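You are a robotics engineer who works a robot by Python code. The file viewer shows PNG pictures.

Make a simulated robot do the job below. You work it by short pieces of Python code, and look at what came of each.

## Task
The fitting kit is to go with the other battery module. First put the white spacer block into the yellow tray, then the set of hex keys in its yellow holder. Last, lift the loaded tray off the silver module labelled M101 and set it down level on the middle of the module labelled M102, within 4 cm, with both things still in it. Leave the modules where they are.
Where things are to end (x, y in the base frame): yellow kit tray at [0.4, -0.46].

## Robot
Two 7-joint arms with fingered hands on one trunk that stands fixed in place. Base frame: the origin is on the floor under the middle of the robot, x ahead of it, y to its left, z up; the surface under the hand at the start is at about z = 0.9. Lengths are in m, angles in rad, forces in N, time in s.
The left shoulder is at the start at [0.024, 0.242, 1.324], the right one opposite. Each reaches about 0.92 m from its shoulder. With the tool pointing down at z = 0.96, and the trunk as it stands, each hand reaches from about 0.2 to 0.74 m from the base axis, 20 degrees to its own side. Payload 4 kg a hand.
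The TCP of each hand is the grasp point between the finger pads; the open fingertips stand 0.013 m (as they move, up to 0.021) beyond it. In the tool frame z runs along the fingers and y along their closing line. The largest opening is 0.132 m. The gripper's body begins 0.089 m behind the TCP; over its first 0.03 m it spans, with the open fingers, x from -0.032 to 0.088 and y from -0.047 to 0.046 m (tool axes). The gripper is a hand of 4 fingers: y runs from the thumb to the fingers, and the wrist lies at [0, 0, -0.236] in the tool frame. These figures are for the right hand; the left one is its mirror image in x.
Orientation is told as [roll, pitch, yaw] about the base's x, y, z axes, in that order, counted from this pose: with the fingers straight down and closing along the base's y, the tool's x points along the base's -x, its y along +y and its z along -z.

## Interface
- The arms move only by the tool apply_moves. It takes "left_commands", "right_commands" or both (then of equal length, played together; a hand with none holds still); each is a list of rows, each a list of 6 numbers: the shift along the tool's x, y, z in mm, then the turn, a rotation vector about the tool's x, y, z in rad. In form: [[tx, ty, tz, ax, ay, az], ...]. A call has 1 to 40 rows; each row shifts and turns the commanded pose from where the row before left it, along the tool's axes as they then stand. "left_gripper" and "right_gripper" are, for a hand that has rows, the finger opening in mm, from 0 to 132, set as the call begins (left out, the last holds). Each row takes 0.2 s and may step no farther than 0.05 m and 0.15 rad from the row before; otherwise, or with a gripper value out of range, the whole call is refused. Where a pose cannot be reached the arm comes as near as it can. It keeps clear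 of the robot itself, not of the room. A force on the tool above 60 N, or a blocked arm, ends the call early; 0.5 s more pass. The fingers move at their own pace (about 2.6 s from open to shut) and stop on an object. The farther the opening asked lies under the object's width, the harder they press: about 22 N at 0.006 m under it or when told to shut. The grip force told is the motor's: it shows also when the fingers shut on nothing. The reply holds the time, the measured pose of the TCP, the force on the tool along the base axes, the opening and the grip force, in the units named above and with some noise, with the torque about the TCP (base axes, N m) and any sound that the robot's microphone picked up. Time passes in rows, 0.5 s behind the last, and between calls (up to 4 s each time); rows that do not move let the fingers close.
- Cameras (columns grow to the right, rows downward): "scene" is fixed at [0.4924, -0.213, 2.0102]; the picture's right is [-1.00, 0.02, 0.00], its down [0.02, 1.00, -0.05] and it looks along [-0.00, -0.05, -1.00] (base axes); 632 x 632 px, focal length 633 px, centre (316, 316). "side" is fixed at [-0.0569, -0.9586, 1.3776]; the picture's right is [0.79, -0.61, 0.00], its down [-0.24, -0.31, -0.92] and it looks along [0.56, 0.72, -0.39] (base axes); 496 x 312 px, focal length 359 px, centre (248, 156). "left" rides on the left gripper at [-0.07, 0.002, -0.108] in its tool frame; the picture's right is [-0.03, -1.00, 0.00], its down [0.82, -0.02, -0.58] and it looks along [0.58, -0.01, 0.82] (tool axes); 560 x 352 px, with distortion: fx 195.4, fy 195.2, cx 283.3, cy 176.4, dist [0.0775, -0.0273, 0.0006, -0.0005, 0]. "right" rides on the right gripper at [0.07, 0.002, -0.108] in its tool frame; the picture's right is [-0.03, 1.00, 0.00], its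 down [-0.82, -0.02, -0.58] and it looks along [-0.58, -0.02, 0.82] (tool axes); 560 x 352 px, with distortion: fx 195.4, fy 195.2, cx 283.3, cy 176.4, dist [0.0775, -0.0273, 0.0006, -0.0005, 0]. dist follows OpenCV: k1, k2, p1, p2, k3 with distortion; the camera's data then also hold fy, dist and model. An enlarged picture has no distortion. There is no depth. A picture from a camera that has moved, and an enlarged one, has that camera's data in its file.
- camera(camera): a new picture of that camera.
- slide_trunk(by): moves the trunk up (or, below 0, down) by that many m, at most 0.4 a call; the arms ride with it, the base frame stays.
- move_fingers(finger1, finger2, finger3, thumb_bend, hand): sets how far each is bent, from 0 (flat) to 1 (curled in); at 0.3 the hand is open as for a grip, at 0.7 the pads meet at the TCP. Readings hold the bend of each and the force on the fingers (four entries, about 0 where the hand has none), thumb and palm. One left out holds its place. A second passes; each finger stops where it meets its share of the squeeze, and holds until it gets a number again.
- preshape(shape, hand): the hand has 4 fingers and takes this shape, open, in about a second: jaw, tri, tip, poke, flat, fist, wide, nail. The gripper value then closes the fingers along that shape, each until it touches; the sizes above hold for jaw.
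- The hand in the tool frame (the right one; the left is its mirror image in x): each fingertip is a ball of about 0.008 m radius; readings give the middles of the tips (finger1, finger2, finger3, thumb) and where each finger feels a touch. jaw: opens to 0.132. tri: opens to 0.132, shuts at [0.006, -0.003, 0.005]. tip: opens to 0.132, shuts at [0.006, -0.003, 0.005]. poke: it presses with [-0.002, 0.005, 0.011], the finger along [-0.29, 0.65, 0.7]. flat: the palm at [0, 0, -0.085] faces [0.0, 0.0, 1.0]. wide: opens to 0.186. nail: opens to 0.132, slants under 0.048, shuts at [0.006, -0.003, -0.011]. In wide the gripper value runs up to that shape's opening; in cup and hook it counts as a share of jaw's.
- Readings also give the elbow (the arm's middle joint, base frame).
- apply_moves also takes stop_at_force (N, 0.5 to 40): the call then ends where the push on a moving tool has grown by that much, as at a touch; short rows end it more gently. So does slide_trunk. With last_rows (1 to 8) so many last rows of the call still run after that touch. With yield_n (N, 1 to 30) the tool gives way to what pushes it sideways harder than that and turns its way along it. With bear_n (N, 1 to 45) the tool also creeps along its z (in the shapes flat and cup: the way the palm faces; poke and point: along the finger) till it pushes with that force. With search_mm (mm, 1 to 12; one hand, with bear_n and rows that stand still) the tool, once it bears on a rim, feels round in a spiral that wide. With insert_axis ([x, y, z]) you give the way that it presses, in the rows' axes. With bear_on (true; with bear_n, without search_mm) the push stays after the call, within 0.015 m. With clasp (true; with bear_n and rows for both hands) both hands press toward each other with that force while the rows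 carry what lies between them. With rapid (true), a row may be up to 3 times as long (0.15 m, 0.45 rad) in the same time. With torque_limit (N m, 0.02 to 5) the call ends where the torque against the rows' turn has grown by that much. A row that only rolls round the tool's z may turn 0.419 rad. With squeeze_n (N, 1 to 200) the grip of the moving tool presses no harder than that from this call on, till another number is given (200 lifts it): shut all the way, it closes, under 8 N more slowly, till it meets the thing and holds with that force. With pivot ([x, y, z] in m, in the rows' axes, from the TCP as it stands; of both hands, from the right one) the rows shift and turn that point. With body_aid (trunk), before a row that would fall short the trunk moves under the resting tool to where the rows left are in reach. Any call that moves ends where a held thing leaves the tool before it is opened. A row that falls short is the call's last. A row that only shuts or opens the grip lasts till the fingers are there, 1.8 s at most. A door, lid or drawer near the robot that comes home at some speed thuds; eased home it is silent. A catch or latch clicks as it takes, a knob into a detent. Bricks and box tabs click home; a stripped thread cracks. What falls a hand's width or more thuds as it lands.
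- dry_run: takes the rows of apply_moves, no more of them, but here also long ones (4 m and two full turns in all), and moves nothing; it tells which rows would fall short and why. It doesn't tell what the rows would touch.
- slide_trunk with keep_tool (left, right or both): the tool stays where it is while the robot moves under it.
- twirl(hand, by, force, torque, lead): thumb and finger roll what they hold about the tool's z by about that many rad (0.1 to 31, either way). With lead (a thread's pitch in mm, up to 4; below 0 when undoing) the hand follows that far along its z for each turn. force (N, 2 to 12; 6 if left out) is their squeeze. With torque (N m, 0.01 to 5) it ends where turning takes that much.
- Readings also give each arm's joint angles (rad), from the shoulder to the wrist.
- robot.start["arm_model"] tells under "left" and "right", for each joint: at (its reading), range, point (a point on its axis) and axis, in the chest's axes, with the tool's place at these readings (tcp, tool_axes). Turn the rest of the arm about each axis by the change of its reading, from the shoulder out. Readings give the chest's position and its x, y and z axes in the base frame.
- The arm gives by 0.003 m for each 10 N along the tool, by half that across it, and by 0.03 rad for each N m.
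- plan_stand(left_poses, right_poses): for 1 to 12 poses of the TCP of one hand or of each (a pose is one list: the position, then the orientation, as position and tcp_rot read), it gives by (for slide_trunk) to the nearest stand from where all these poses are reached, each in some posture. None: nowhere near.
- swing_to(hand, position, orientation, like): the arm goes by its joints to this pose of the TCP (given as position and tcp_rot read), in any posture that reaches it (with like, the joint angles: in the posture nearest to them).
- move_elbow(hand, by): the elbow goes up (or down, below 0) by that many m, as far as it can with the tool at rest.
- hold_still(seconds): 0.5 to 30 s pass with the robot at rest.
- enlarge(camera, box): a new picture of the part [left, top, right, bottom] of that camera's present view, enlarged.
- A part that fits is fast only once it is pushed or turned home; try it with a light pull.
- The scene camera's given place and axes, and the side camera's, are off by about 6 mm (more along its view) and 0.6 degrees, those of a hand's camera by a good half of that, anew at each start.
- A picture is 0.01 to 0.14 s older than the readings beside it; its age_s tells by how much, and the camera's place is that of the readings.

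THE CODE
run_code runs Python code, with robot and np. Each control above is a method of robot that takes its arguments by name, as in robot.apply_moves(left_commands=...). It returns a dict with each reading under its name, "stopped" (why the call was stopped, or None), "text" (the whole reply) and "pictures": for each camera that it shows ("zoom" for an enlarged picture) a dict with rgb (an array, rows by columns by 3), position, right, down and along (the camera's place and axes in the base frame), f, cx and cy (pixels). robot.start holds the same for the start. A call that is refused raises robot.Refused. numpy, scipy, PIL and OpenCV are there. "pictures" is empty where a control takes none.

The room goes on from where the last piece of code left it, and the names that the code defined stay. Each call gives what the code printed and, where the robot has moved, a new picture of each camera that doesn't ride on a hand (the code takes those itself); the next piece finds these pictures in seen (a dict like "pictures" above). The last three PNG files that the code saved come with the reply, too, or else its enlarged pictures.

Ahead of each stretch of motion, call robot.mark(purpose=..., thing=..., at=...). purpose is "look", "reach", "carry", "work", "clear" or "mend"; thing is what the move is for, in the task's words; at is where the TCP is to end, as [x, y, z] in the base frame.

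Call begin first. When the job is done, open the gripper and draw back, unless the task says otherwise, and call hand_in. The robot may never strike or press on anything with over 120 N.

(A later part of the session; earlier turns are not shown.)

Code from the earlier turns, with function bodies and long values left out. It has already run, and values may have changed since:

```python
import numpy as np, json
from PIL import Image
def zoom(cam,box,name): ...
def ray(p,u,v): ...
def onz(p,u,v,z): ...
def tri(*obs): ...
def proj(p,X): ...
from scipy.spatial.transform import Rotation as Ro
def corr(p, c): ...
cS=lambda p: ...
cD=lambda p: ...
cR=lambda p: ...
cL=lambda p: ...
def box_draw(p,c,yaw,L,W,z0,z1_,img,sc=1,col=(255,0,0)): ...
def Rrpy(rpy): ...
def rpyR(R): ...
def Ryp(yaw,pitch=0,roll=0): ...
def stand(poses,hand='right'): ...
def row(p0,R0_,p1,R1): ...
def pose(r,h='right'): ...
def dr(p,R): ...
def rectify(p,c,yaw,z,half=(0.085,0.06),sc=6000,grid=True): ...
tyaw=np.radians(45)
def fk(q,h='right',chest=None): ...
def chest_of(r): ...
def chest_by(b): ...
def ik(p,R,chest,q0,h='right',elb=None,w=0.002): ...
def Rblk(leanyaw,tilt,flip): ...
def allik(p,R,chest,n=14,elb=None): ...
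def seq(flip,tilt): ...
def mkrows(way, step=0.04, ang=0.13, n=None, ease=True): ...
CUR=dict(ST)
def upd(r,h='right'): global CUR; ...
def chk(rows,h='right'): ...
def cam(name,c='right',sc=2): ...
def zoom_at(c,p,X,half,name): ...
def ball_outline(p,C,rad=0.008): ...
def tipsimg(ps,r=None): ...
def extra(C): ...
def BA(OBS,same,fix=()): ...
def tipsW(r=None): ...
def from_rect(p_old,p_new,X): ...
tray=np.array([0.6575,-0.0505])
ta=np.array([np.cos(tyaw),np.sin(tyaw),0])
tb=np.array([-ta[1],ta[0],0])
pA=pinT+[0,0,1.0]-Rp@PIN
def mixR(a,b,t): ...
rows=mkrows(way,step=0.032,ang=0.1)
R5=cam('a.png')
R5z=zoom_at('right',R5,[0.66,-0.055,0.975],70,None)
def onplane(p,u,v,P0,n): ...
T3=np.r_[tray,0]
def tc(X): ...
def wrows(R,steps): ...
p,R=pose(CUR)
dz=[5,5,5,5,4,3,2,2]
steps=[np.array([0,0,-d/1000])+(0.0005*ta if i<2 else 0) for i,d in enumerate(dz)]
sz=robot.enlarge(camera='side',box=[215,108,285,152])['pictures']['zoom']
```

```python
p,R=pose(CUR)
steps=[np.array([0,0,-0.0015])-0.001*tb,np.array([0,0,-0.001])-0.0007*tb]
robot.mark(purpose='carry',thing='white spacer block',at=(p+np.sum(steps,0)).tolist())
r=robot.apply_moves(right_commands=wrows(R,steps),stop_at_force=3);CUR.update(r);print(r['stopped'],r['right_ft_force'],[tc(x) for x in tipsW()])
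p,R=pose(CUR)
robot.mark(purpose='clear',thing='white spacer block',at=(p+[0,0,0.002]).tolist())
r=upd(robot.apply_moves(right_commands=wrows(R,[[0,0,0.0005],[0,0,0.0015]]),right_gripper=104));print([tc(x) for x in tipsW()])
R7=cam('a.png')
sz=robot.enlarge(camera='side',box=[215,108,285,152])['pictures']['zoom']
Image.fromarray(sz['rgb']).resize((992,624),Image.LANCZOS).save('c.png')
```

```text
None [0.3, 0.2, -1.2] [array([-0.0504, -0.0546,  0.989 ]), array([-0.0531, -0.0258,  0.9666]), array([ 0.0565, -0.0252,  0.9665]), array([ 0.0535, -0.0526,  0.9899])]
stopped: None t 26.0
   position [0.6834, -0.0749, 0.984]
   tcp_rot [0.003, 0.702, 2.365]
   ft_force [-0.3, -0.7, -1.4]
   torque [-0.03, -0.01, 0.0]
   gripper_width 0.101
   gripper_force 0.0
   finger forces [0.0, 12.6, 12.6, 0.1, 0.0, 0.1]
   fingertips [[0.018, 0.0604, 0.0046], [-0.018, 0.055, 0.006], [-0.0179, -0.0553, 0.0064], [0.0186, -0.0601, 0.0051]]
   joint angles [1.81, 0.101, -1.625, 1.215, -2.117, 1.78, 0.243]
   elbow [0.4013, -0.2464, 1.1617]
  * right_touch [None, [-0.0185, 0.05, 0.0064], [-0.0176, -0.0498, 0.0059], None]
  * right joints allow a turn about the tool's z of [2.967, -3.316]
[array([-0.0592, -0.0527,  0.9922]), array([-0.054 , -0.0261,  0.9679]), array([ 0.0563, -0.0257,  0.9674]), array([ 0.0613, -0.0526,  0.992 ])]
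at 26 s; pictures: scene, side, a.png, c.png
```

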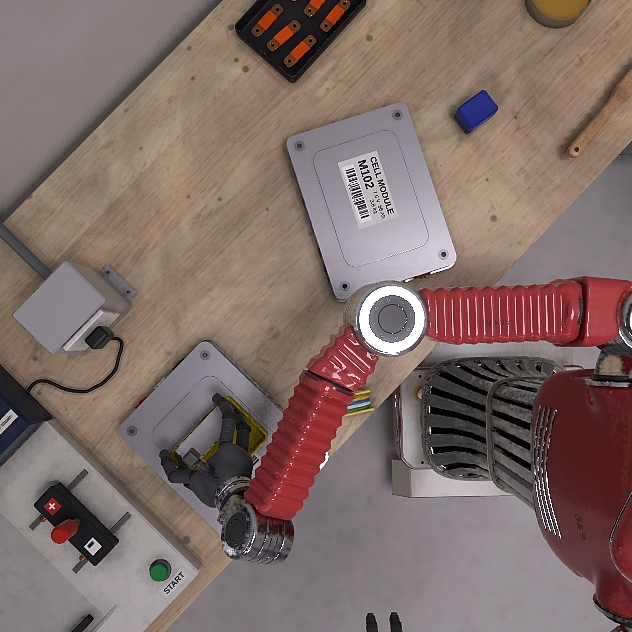

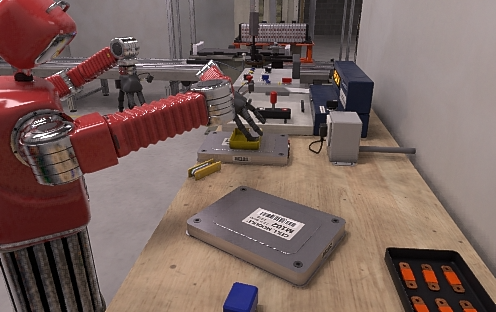

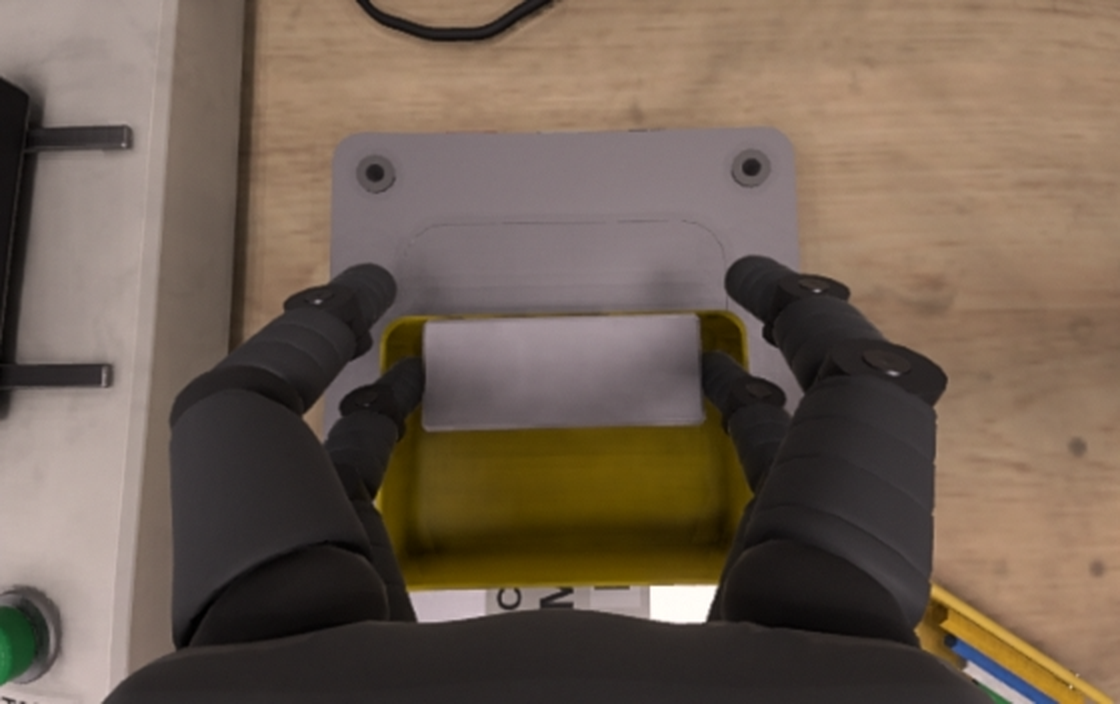

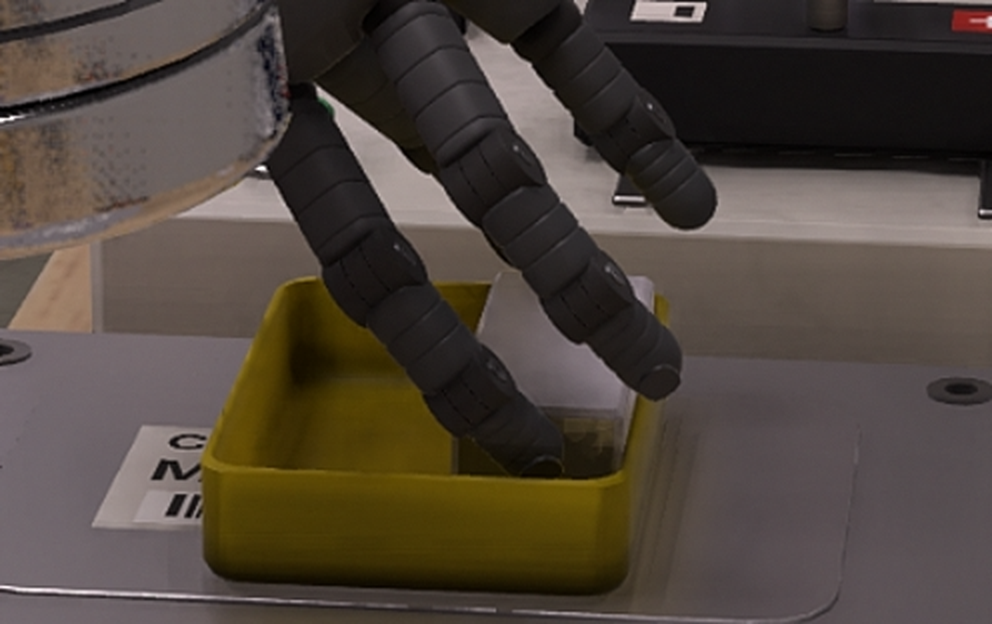

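```python
r=upd(robot.apply_moves(right_commands=[[0]*6],right_gripper=108));print([tc(x) for x in tipsW()])
R7=cam('a.png')
sz=robot.enlarge(camera='side',box=[215,108,285,152])['pictures']['zoom']
Image.fromarray(sz['rgb']).resize((992,624),Image.LANCZOS).save('c.png')
```

```text
stopped: None t 28.1
   position [0.6834, -0.0749, 0.9844]
   tcp_rot [0.001, 0.701, 2.364]
   ft_force [-0.2, 0.4, 0.2]
   torque [0.0, -0.02, 0.0]
   gripper_width 0.1044
   gripper_force 0.1
   finger forces [0.1, 0.0, 0.2, 0.0, 0.1, 0.1]
   fingertips [[0.0181, 0.0625, 0.0048], [-0.018, 0.0569, 0.0058], [-0.0184, -0.057, 0.007], [0.0178, -0.0626, 0.0045]]
   joint angles [1.81, 0.101, -1.623, 1.215, -2.117, 1.78, 0.243]
   elbow [0.4028, -0.249, 1.1616]
  * left_mean force [0.15, 0.18, 0.06]
  * right_mean force [-0.02, 0.07, -1.25]
  * right joints allow a turn about the tool's z of [2.967, -3.316]
[array([-0.0613, -0.0529,  0.9925]), array([-0.0559, -0.026 ,  0.9684]), array([ 0.058 , -0.0256,  0.9671]), array([ 0.0638, -0.0516,  0.9924])]
at 28 s; pictures: scene, side, a.png, c.png
```

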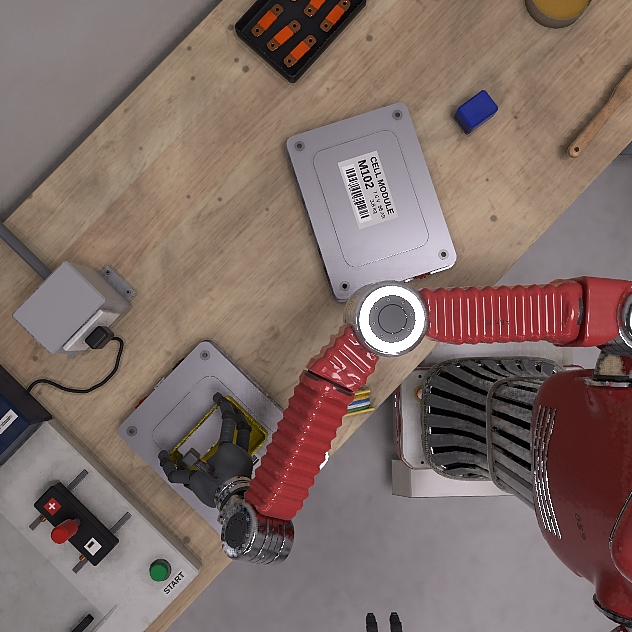

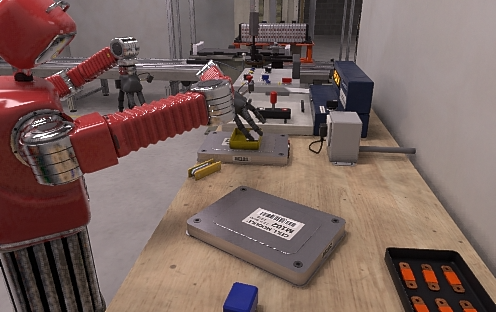

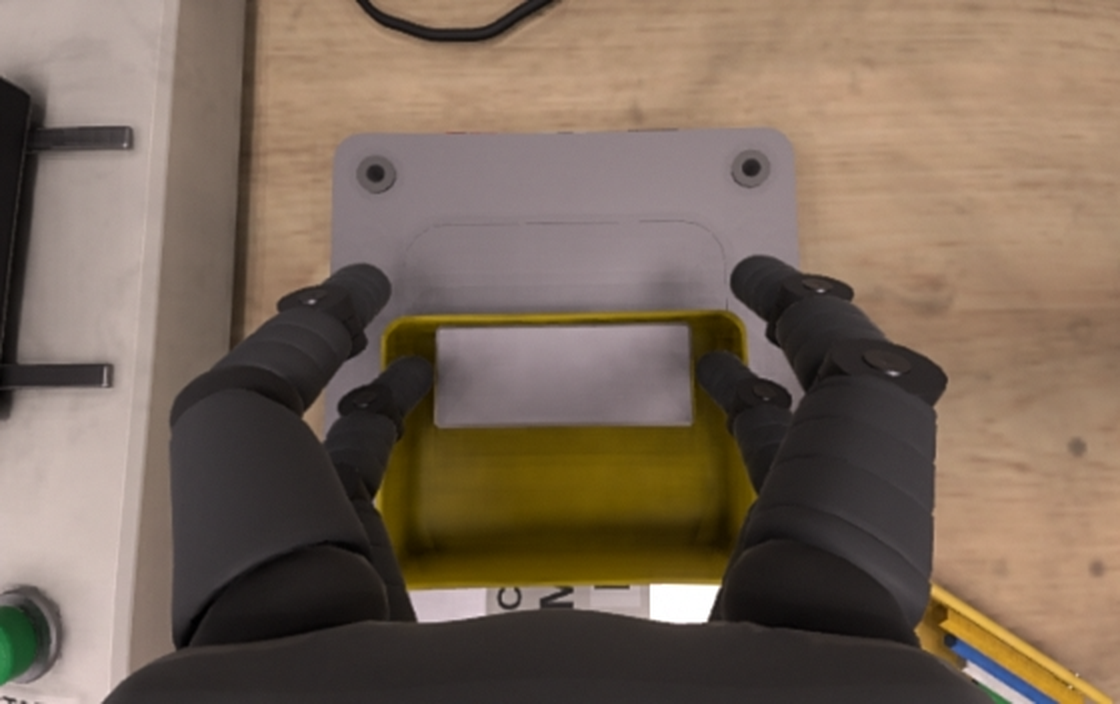

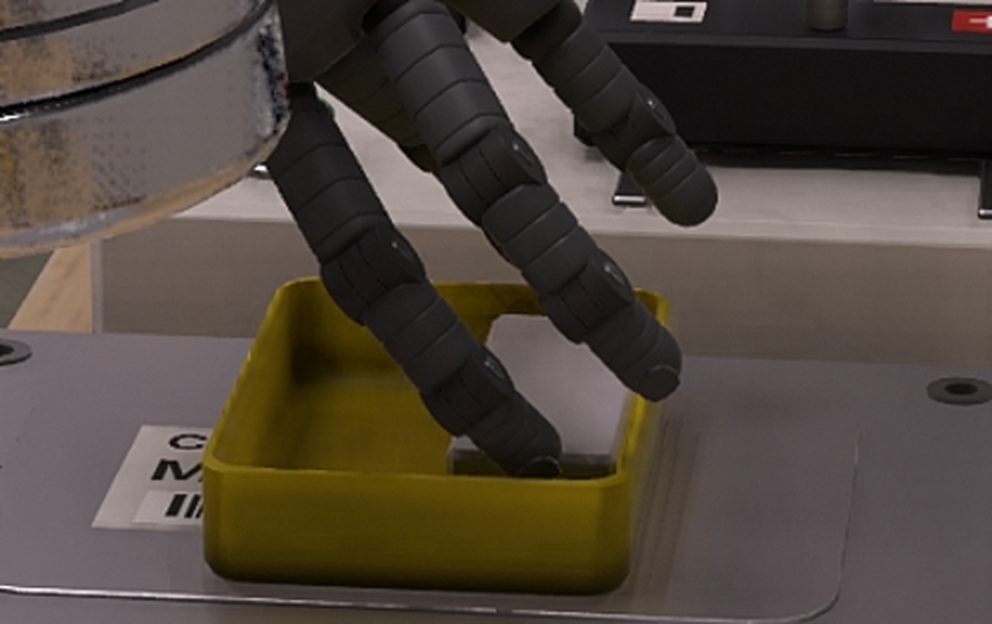

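```python
hexc=np.array([0.4533,-0.1089]);hyaw=np.radians(11.0)
FL=Ro.from_euler('z',np.pi).as_matrix()
Rh=Ryp(hyaw)@FL
p,R=pose(CUR)
pH=np.r_[hexc,0.985]
way=[(p,R),(p+[0,0,0.025],R),(np.array([0.62,-0.085,1.035]),mixR(R,Rh,0.3)),(np.array([0.50,-0.105,1.025]),mixR(R,Rh,0.85)),(pH,Rh)]
rows=mkrows(way,step=0.036,ang=0.125);print(len(rows),np.array(rows)[:2])
ok=chk(rows+[row(pH,Rh,pH-[0,0,0.057],Rh)])
if ok:
    robot.mark(purpose='reach',thing='set of hex keys',at=[hexc[0],hexc[1],0.928])
    r=upd(robot.apply_moves(right_commands=rows,right_gripper=64));print(tipsW())
    R8=cam('a.png')
    R8z=zoom_at('right',R8,np.r_[hexc,0.92],75,'b.png')
    Image.fromarray(rectify(cR(R8z),hexc,hyaw,0.928,half=(0.07,0.04))).save('c.png')
```

```text
12 [[ 14.2918   0.0169 -16.9335   0.       0.       0.    ]
 [  5.4208   7.3036 -14.7689   0.0294  -0.0556  -0.0803]]
dry: every row is in reach
right fingertips at the last pose, as now bent (base frame): [[0.482, -0.167, 0.923], [0.445, -0.168, 0.922], [0.424, -0.056, 0.921], [0.458, -0.045, 0.923]]
stopped: None t 30.9
   position [0.4528, -0.1087, 0.9849]
   tcp_rot [0.0, 0.001, -2.953]
   ft_force [-0.3, 0.0, 0.4]
   torque [0.0, 0.03, 0.0]
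   gripper_width 0.0639
   gripper_force 0.0
   finger forces [0.1, 0.0, 0.0, 0.0, 0.0, 0.0]
   fingertips [[0.018, 0.0399, 0.0051], [-0.0176, 0.0405, 0.0047], [-0.0177, -0.039, 0.0045], [0.0175, -0.0398, 0.0051]]
   joint angles [1.792, 0.6, -1.415, 1.939, -1.403, 1.737, -0.398]
   elbow [0.3572, -0.4197, 1.1642]
  * right joints allow a turn about the tool's z of [3.491, -2.618]
[[ 0.478  -0.1445  0.9798]
 [ 0.4431 -0.1518  0.9802]
 [ 0.4281 -0.0737  0.9804]
 [ 0.4625 -0.0663  0.9798]]
at 31 s; pictures: scene, side, a.png, b.png, c.png
```

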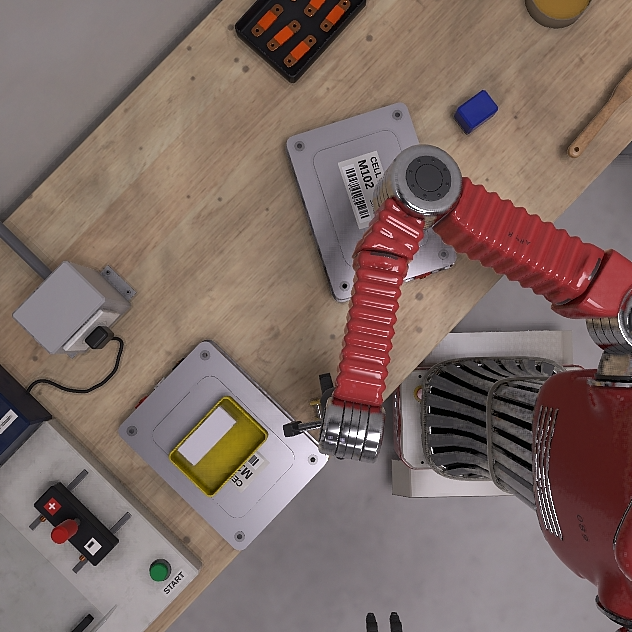

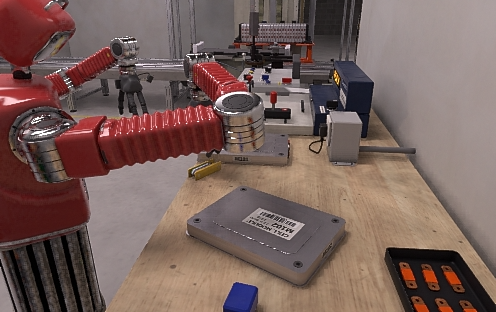

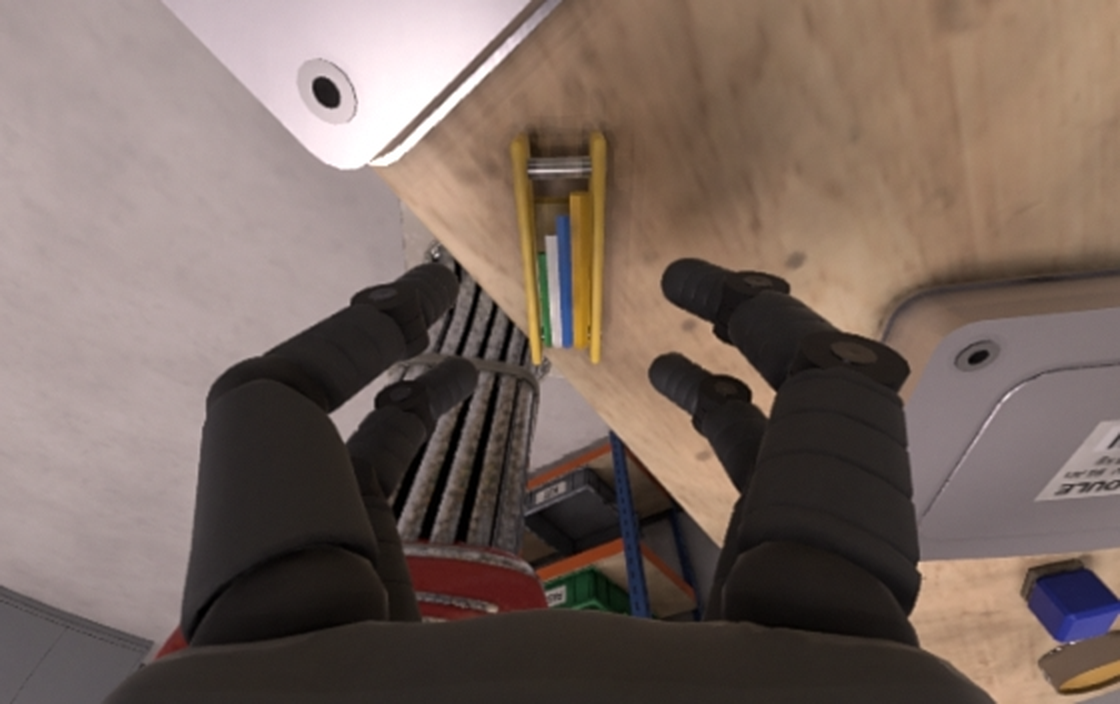

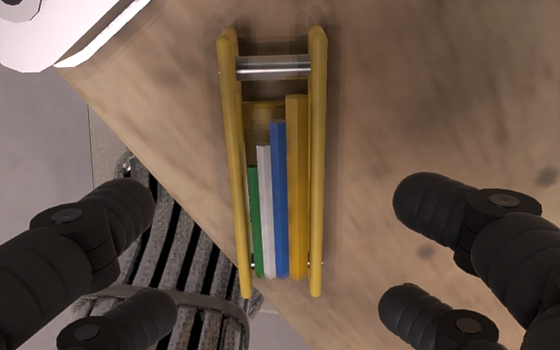

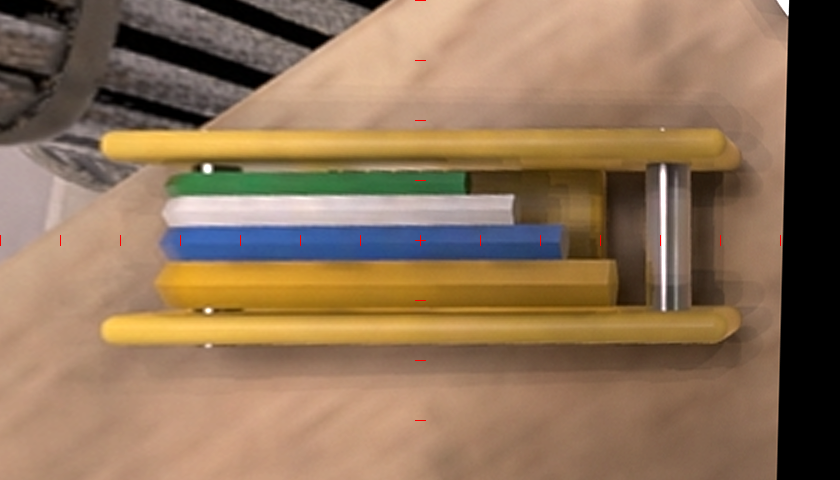

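```python
z7=robot.enlarge(camera='scene',box=[165,392,273,500])['pictures']['zoom']
Image.fromarray(rectify(cS(z7),tray,tyaw,0.9635)).save('b.png')
ha=np.array([np.cos(hyaw),np.sin(hyaw),0]);hb=np.array([-ha[1],ha[0],0])
pG=np.r_[hexc,0.9277]-0.003*ha+0.0005*hb
p,R=pose(CUR)
rows=mkrows([(p,R),(pG,Rh)],step=0.02)
robot.mark(purpose='reach',thing='set of hex keys',at=pG.tolist())
r=robot.apply_moves(right_commands=rows,right_gripper=54);CUR.update(r);print(r['stopped'],r['right_ft_force'],r['right_finger forces']);print(tipsW())
if r['stopped'] is None and abs(tipsW()[:,2].mean()-0.9227)<0.002:
    r=upd(robot.apply_moves(right_commands=[[0]*6]*4,right_gripper=27,squeeze_n=12));print(tipsW())
R9=cam('a.png')
sz=robot.enlarge(camera='side',box=[172,140,242,184])['pictures']['zoom']
Image.fromarray(sz['rgb']).resize((992,624),Image.LANCZOS).save('c.png')
```

```text
None [-0.4, -0.1, 0.0] [0.0, 0.0, 0.0, 0.1, 0.0, 0.0]
[[ 0.4737 -0.1402  0.9207]
 [ 0.4392 -0.1466  0.9211]
 [ 0.4268 -0.0806  0.9207]
 [ 0.4619 -0.0726  0.9206]]
stopped: None t 33.7
   position [0.4503, -0.1099, 0.926]
   tcp_rot [-0.002, -0.002, -2.954]
   ft_force [0.1, 0.3, 0.9]
   torque [0.02, 0.0, 0.01]
   gripper_width 0.0323
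   gripper_force 12.3
   finger forces [10.0, 10.4, 10.4, 0.0, 10.1, 0.1]
   fingertips [[0.0182, 0.0232, 0.0054], [-0.018, 0.0229, 0.0044], [-0.0183, -0.0232, 0.0046], [0.0181, -0.0245, 0.0053]]
   joint angles [1.7, 0.616, -1.47, 1.983, -1.51, 1.665, -0.387]
   elbow [0.3537, -0.4214, 1.1329]
  * left_mean force [0.11, -0.1, -0.03]
  * right_mean force [0.15, -0.1, 0.17]
  * right_touch [[0.0179, 0.0182, 0.0054], [-0.0176, 0.0177, 0.0054], [-0.0184, -0.018, 0.0047], [0.0181, -0.0178, 0.0051]]
  * right joints allow a turn about the tool's z of [3.316, -2.618]
[[ 0.4725 -0.1293  0.9205]
 [ 0.4369 -0.1357  0.9216]
 [ 0.428  -0.0905  0.9215]
 [ 0.4635 -0.0824  0.9207]]
at 34 s; pictures: scene, side, b.png, a.png, c.png
```

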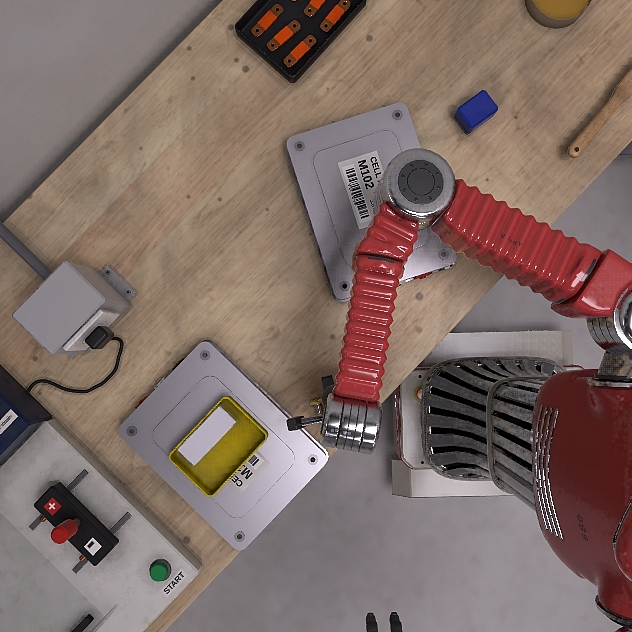

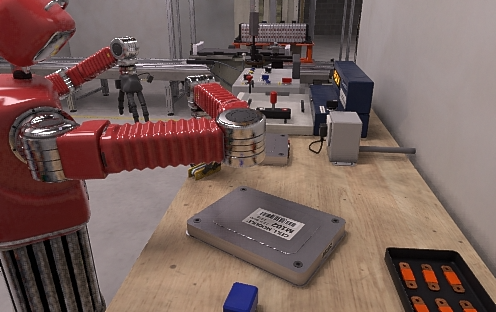

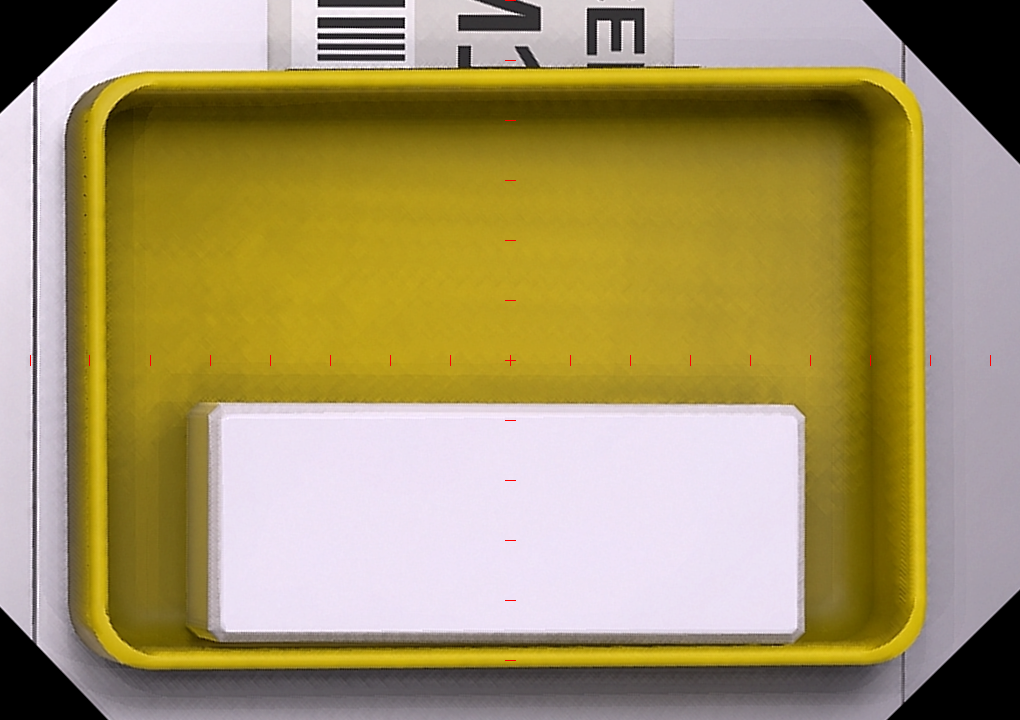

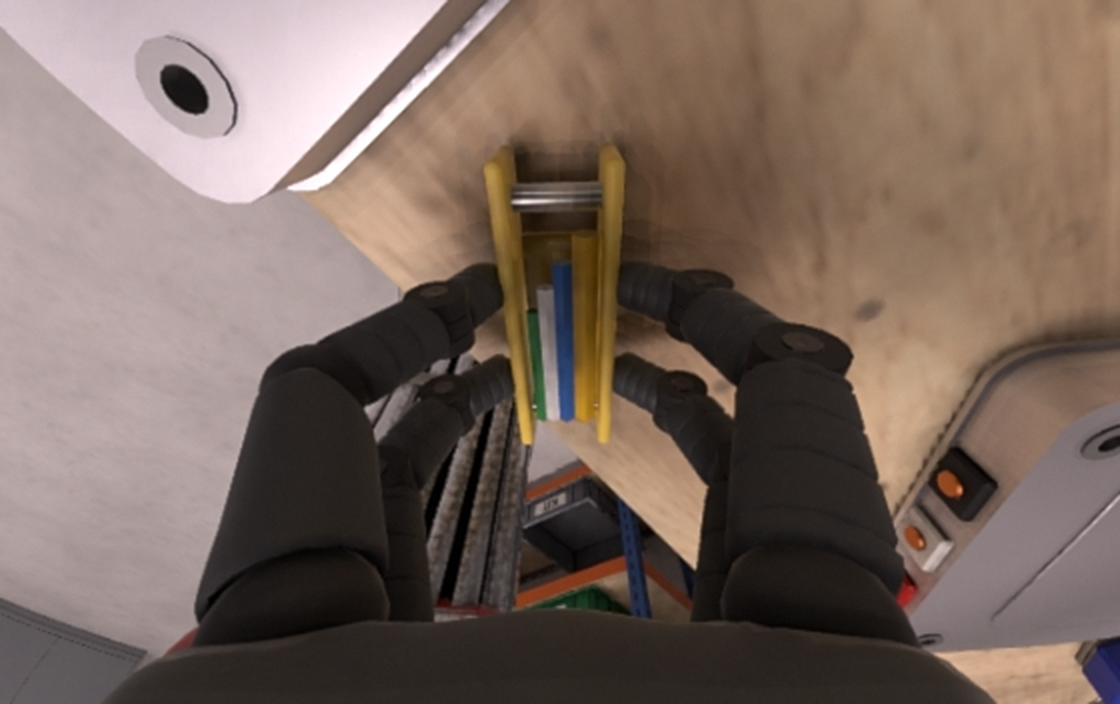

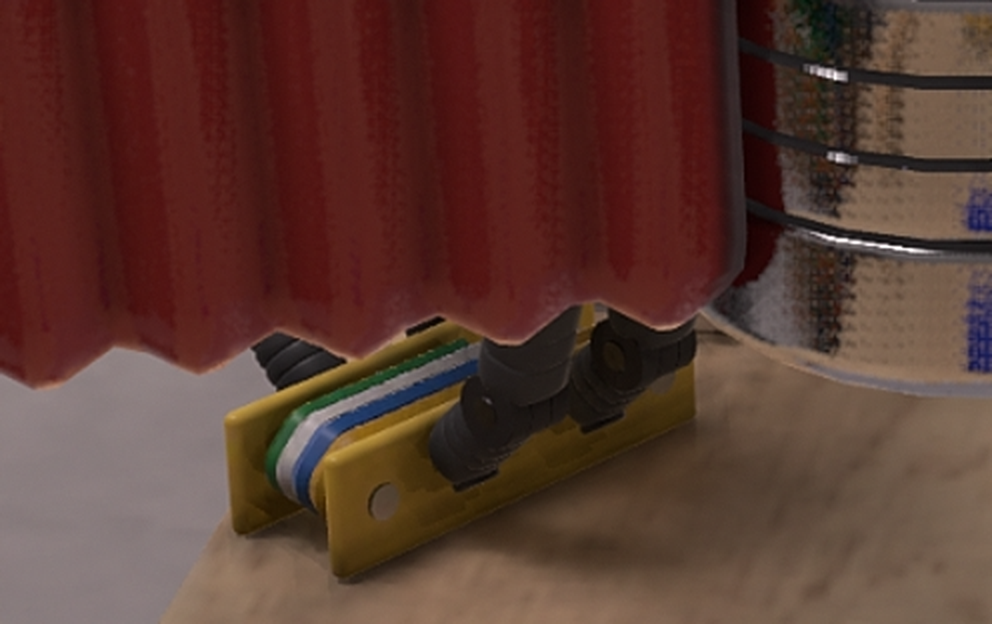

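```python
Rt=Ryp(tyaw+np.radians(0.2))@FL
pT=T3+0.0198*tb-0.002*ta+[0,0,1.003]
p,R=pose(CUR)
way=[(p,R),(p+[0,0,0.03],R),(p+[0.015,0.005,0.065],mixR(R,Rt,0.1)),(np.array([0.56,-0.068,1.02]),mixR(R,Rt,0.65)),(pT+[-0.015,-0.007,0.012],Rt),(pT,Rt)]
rows=mkrows(way,step=0.03,ang=0.1);print(len(rows))
ok=chk(rows+[row(pT,Rt,pT-[0,0,0.028],Rt)])
if ok:
    robot.mark(purpose='carry',thing='set of hex keys',at=(pT-[0,0,0.026]).tolist())
    r=upd(robot.apply_moves(right_commands=rows));print([tc(x) for x in tipsW()])
    R10=cam('a.png')
    R10z=zoom_at('right',R10,T3+[0,0,0.97],100,None)
    ztop=tipsW()[:,2].mean()+0.006
    Image.fromarray(np.vstack([rectify(cR(R10z),tray,tyaw,ztop,half=(0.09,0.065),sc=4000),rectify(cR(R10z),tray,tyaw,0.963,half=(0.09,0.065),sc=4000)])).save('b.png')
    sz=robot.enlarge(camera='side',box=[205,100,290,155])['pictures']['zoom']
    Image.fromarray(sz['rgb']).resize((992,624),Image.LANCZOS).save('c.png')
```

```text
10
dry: every row is in reach
right fingertips at the last pose, as now bent (base frame): [[0.67, -0.04, 0.971], [0.645, -0.066, 0.971], [0.612, -0.033, 0.971], [0.637, -0.007, 0.971]]
stopped: None t 36.2
   position [0.6404, -0.0342, 1.0062]
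   tcp_rot [-0.002, -0.005, -2.348]
   ft_force [-0.5, -0.6, -2.1]
   torque [0.0, 0.03, 0.0]
   gripper_width 0.0323
   gripper_force 12.7
   finger forces [10.1, 10.6, 10.4, 0.0, 9.9, 0.0]
   fingertips [[0.0182, 0.0232, 0.0054], [-0.018, 0.0229, 0.0044], [-0.0183, -0.0232, 0.0046], [0.0181, -0.0245, 0.0053]]
   joint angles [1.843, 0.099, -1.489, 0.902, -1.503, 1.752, -1.548]
   elbow [0.3947, -0.2471, 1.1814]
  * right_touch [[0.0181, 0.0176, 0.0056], [-0.0173, 0.0188, 0.0051], [-0.0178, -0.0175, 0.0054], [0.0178, -0.0174, 0.0053]]
  * right joints allow a turn about the tool's z of [4.538, -1.396]
[array([0.0178, 0.0006, 1.0007]), array([-0.0184,  0.0006,  1.0018]), array([-0.0191,  0.0467,  1.0017]), array([0.0173, 0.0483, 1.0009])]
at 36 s; pictures: scene, side, a.png, b.png, c.png
```

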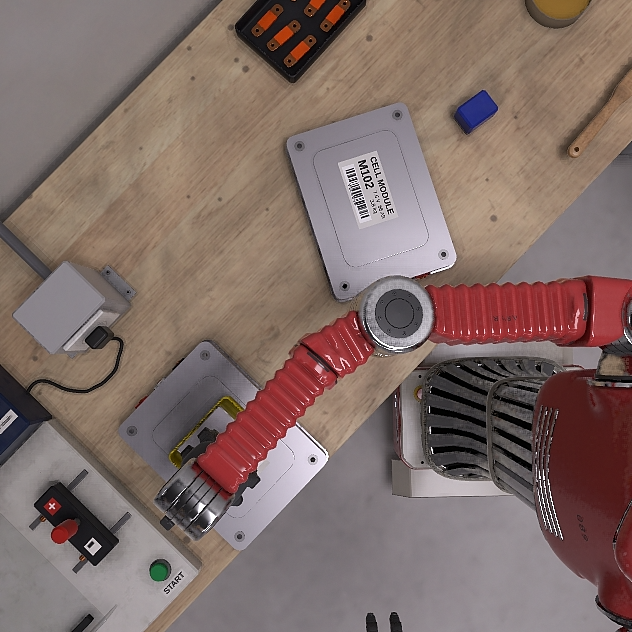

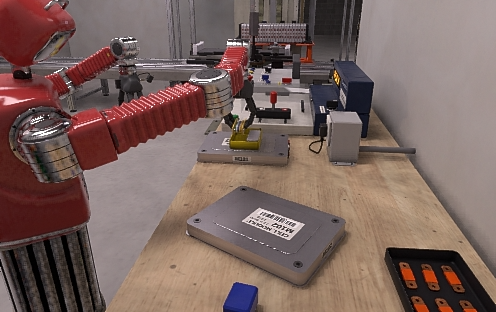

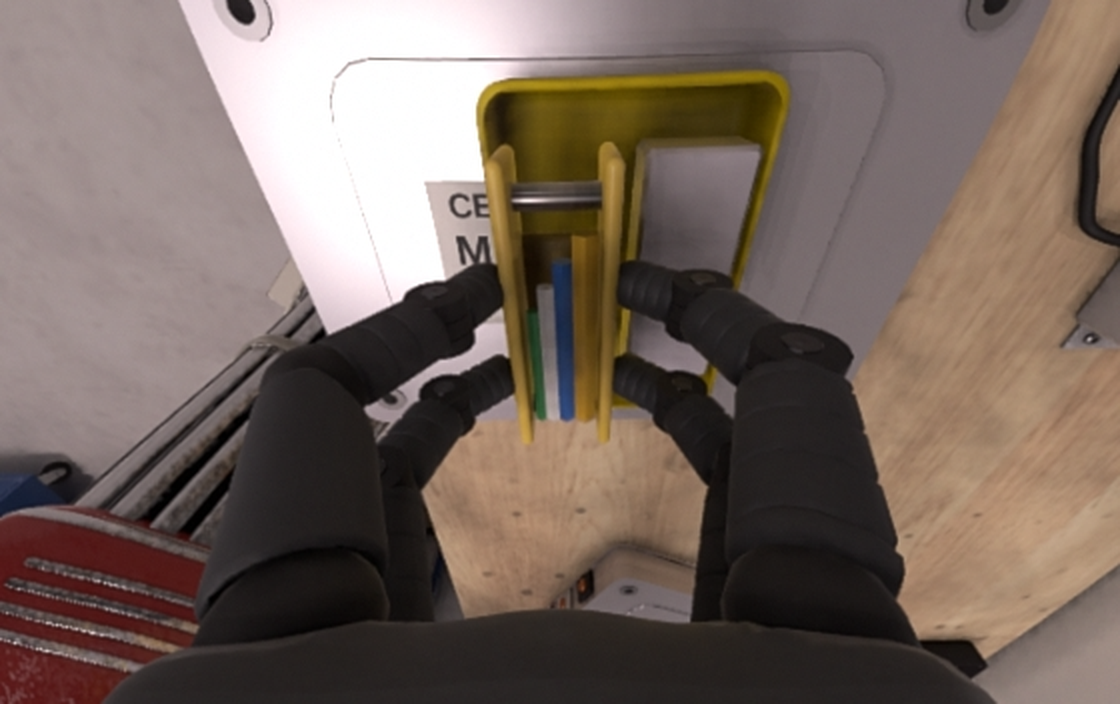

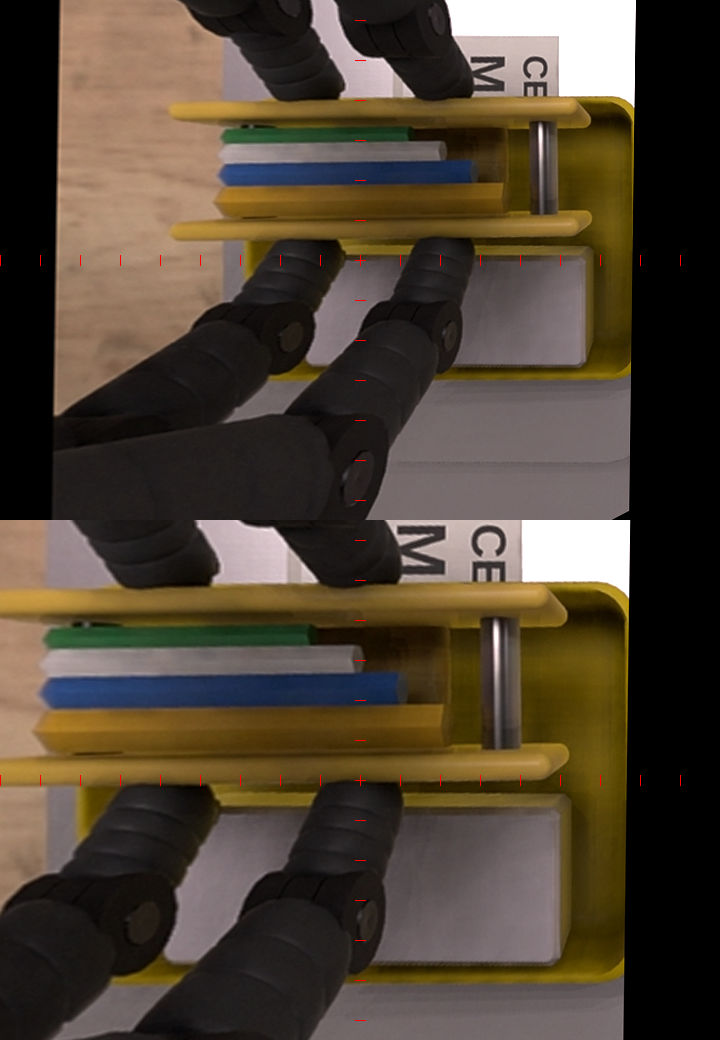

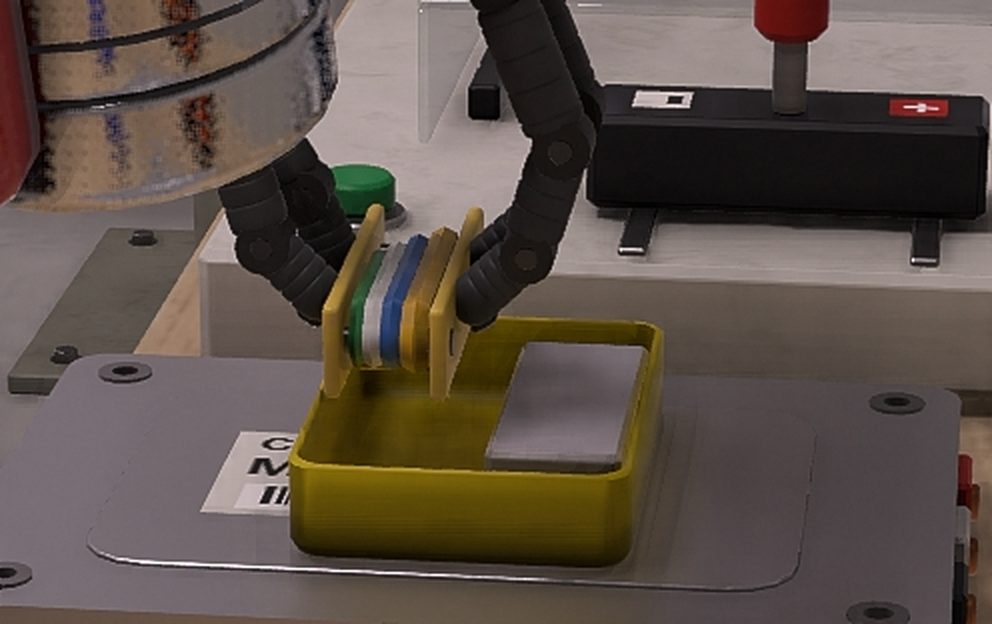

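```python
p,R=pose(CUR)
dz=[3,4,5,5,5,4,2,2,1.5]
steps=[np.array([0,0,-d/1000])+((-0.0045*tb-0.003*ta)/3 if i<3 else 0) for i,d in enumerate(dz)]
robot.mark(purpose='carry',thing='set of hex keys',at=(p+np.sum(steps,0)).tolist())
r=upd(robot.apply_moves(right_commands=wrows(R,steps),stop_at_force=3));print([tc(x) for x in tipsW()])
R11=cam('a.png')
sz=robot.enlarge(camera='side',box=[215,108,285,152])['pictures']['zoom']
Image.fromarray(sz['rgb']).resize((992,624),Image.LANCZOS).save('c.png')
```

```text
stopped: stopped in row 9 (right hand): the force on the tool changed by as much as was asked; the commanded pose now lies on the row's line, as far along as the tool got t 38.6
   position [0.642, -0.0415, 0.9762]
   tcp_rot [0.001, -0.003, -2.346]
   ft_force [0.0, -0.1, 0.3]
   torque [-0.02, 0.0, -0.02]
   gripper_width 0.0321
   gripper_force 11.8
   finger forces [10.7, 12.6, 11.3, 0.1, 10.4, 0.0]
   fingertips [[0.0182, 0.0232, 0.0054], [-0.018, 0.0229, 0.0044], [-0.0183, -0.0232, 0.0046], [0.0181, -0.0245, 0.0053]]
   joint angles [1.801, 0.131, -1.504, 0.951, -1.522, 1.71, -1.536]
   elbow [0.3986, -0.2585, 1.1699]
  * right_touch [[0.017, 0.0181, 0.0045], [-0.0184, 0.0187, 0.0052], [-0.018, -0.018, 0.0041], [0.0179, -0.0179, 0.0049]]
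  * right joints allow a turn about the tool's z of [4.538, -1.396]
  * stopped in row 9 (right hand) the force on the tool changed by as much as was asked; the commanded pose now lies on the row's line, as far along as the tool got
[array([ 0.0138, -0.0057,  0.9708]), array([-0.0224, -0.0058,  0.9719]), array([-0.0231,  0.0403,  0.9716]), array([0.0132, 0.042 , 0.9708])]
at 39 s; pictures: scene, side, a.png, c.png
```

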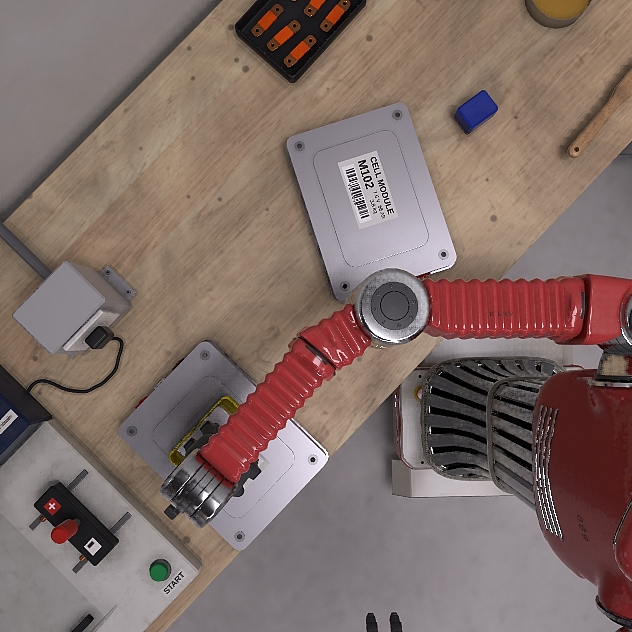

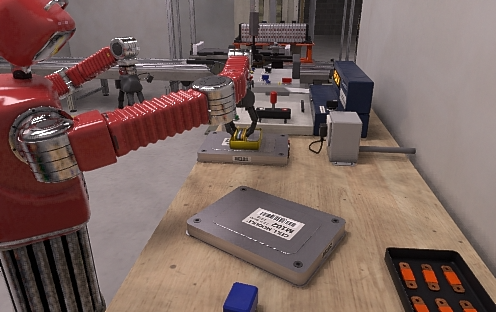

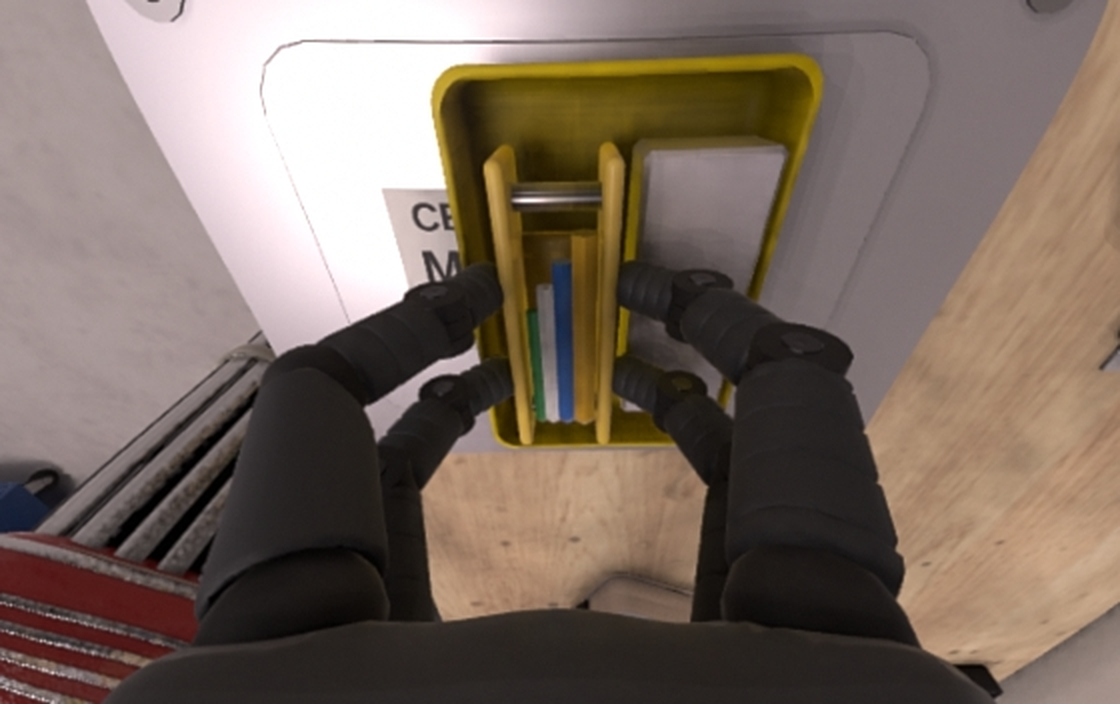

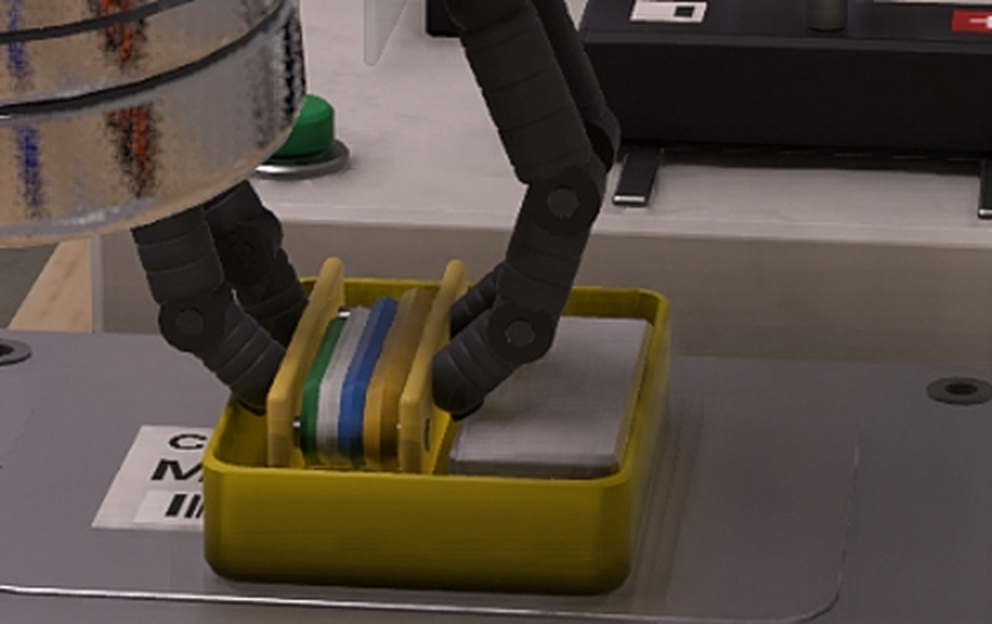

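```python
p,R=pose(CUR)
trayc=T3-0.0007*tb+0.0003*ta
d=(trayc-p);d[2]=0
steps=[[0,0,0.0025],[0,0,0.001],[0,0,0.001],[0,0,0.002],np.array([0,0,0.003])+d*0.1,np.array([0,0,0.001])+d*0.25,d*0.3,d*0.25,d*0.1]
robot.mark(purpose='clear',thing='set of hex keys',at=(p+np.sum(steps,0)).tolist())
r=upd(robot.apply_moves(right_commands=wrows(R,steps),right_gripper=126));print([tc(x) for x in tipsW()])
R12=cam('a.png')
Image.fromarray(rectify(cR(R12),tray,tyaw,0.9635,half=(0.09,0.075),sc=4500)).save('b.png')
sz=robot.enlarge(camera='side',box=[205,108,290,162])['pictures']['zoom']
Image.fromarray(sz['rgb']).resize((992,624),Image.LANCZOS).save('c.png')
```

```text
stopped: None t 40.9
   position [0.6589, -0.0514, 0.9857]
   tcp_rot [0.001, -0.001, -2.346]
   ft_force [1.3, -1.0, 0.3]
   torque [0.0, -0.02, -0.01]
   gripper_width 0.1209
   gripper_force 0.0
   finger forces [0.0, 0.0, 0.0, 0.0, 0.0, 0.0]
   fingertips [[0.0177, 0.0712, 0.0053], [-0.0178, 0.0713, 0.0051], [-0.0174, -0.0706, 0.0053], [0.0173, -0.0698, 0.0052]]
   joint angles [1.819, 0.099, -1.503, 0.834, -1.524, 1.724, -1.621]
   elbow [0.4032, -0.247, 1.1744]
  * right joints allow a turn about the tool's z of [4.538, -1.396]
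[array([ 0.0188, -0.0726,  0.9805]), array([-0.0167, -0.0731,  0.9807]), array([-0.0178,  0.0688,  0.9803]), array([0.0169, 0.0683, 0.9804])]
at 41 s; pictures: scene, side, a.png, b.png, c.png
```

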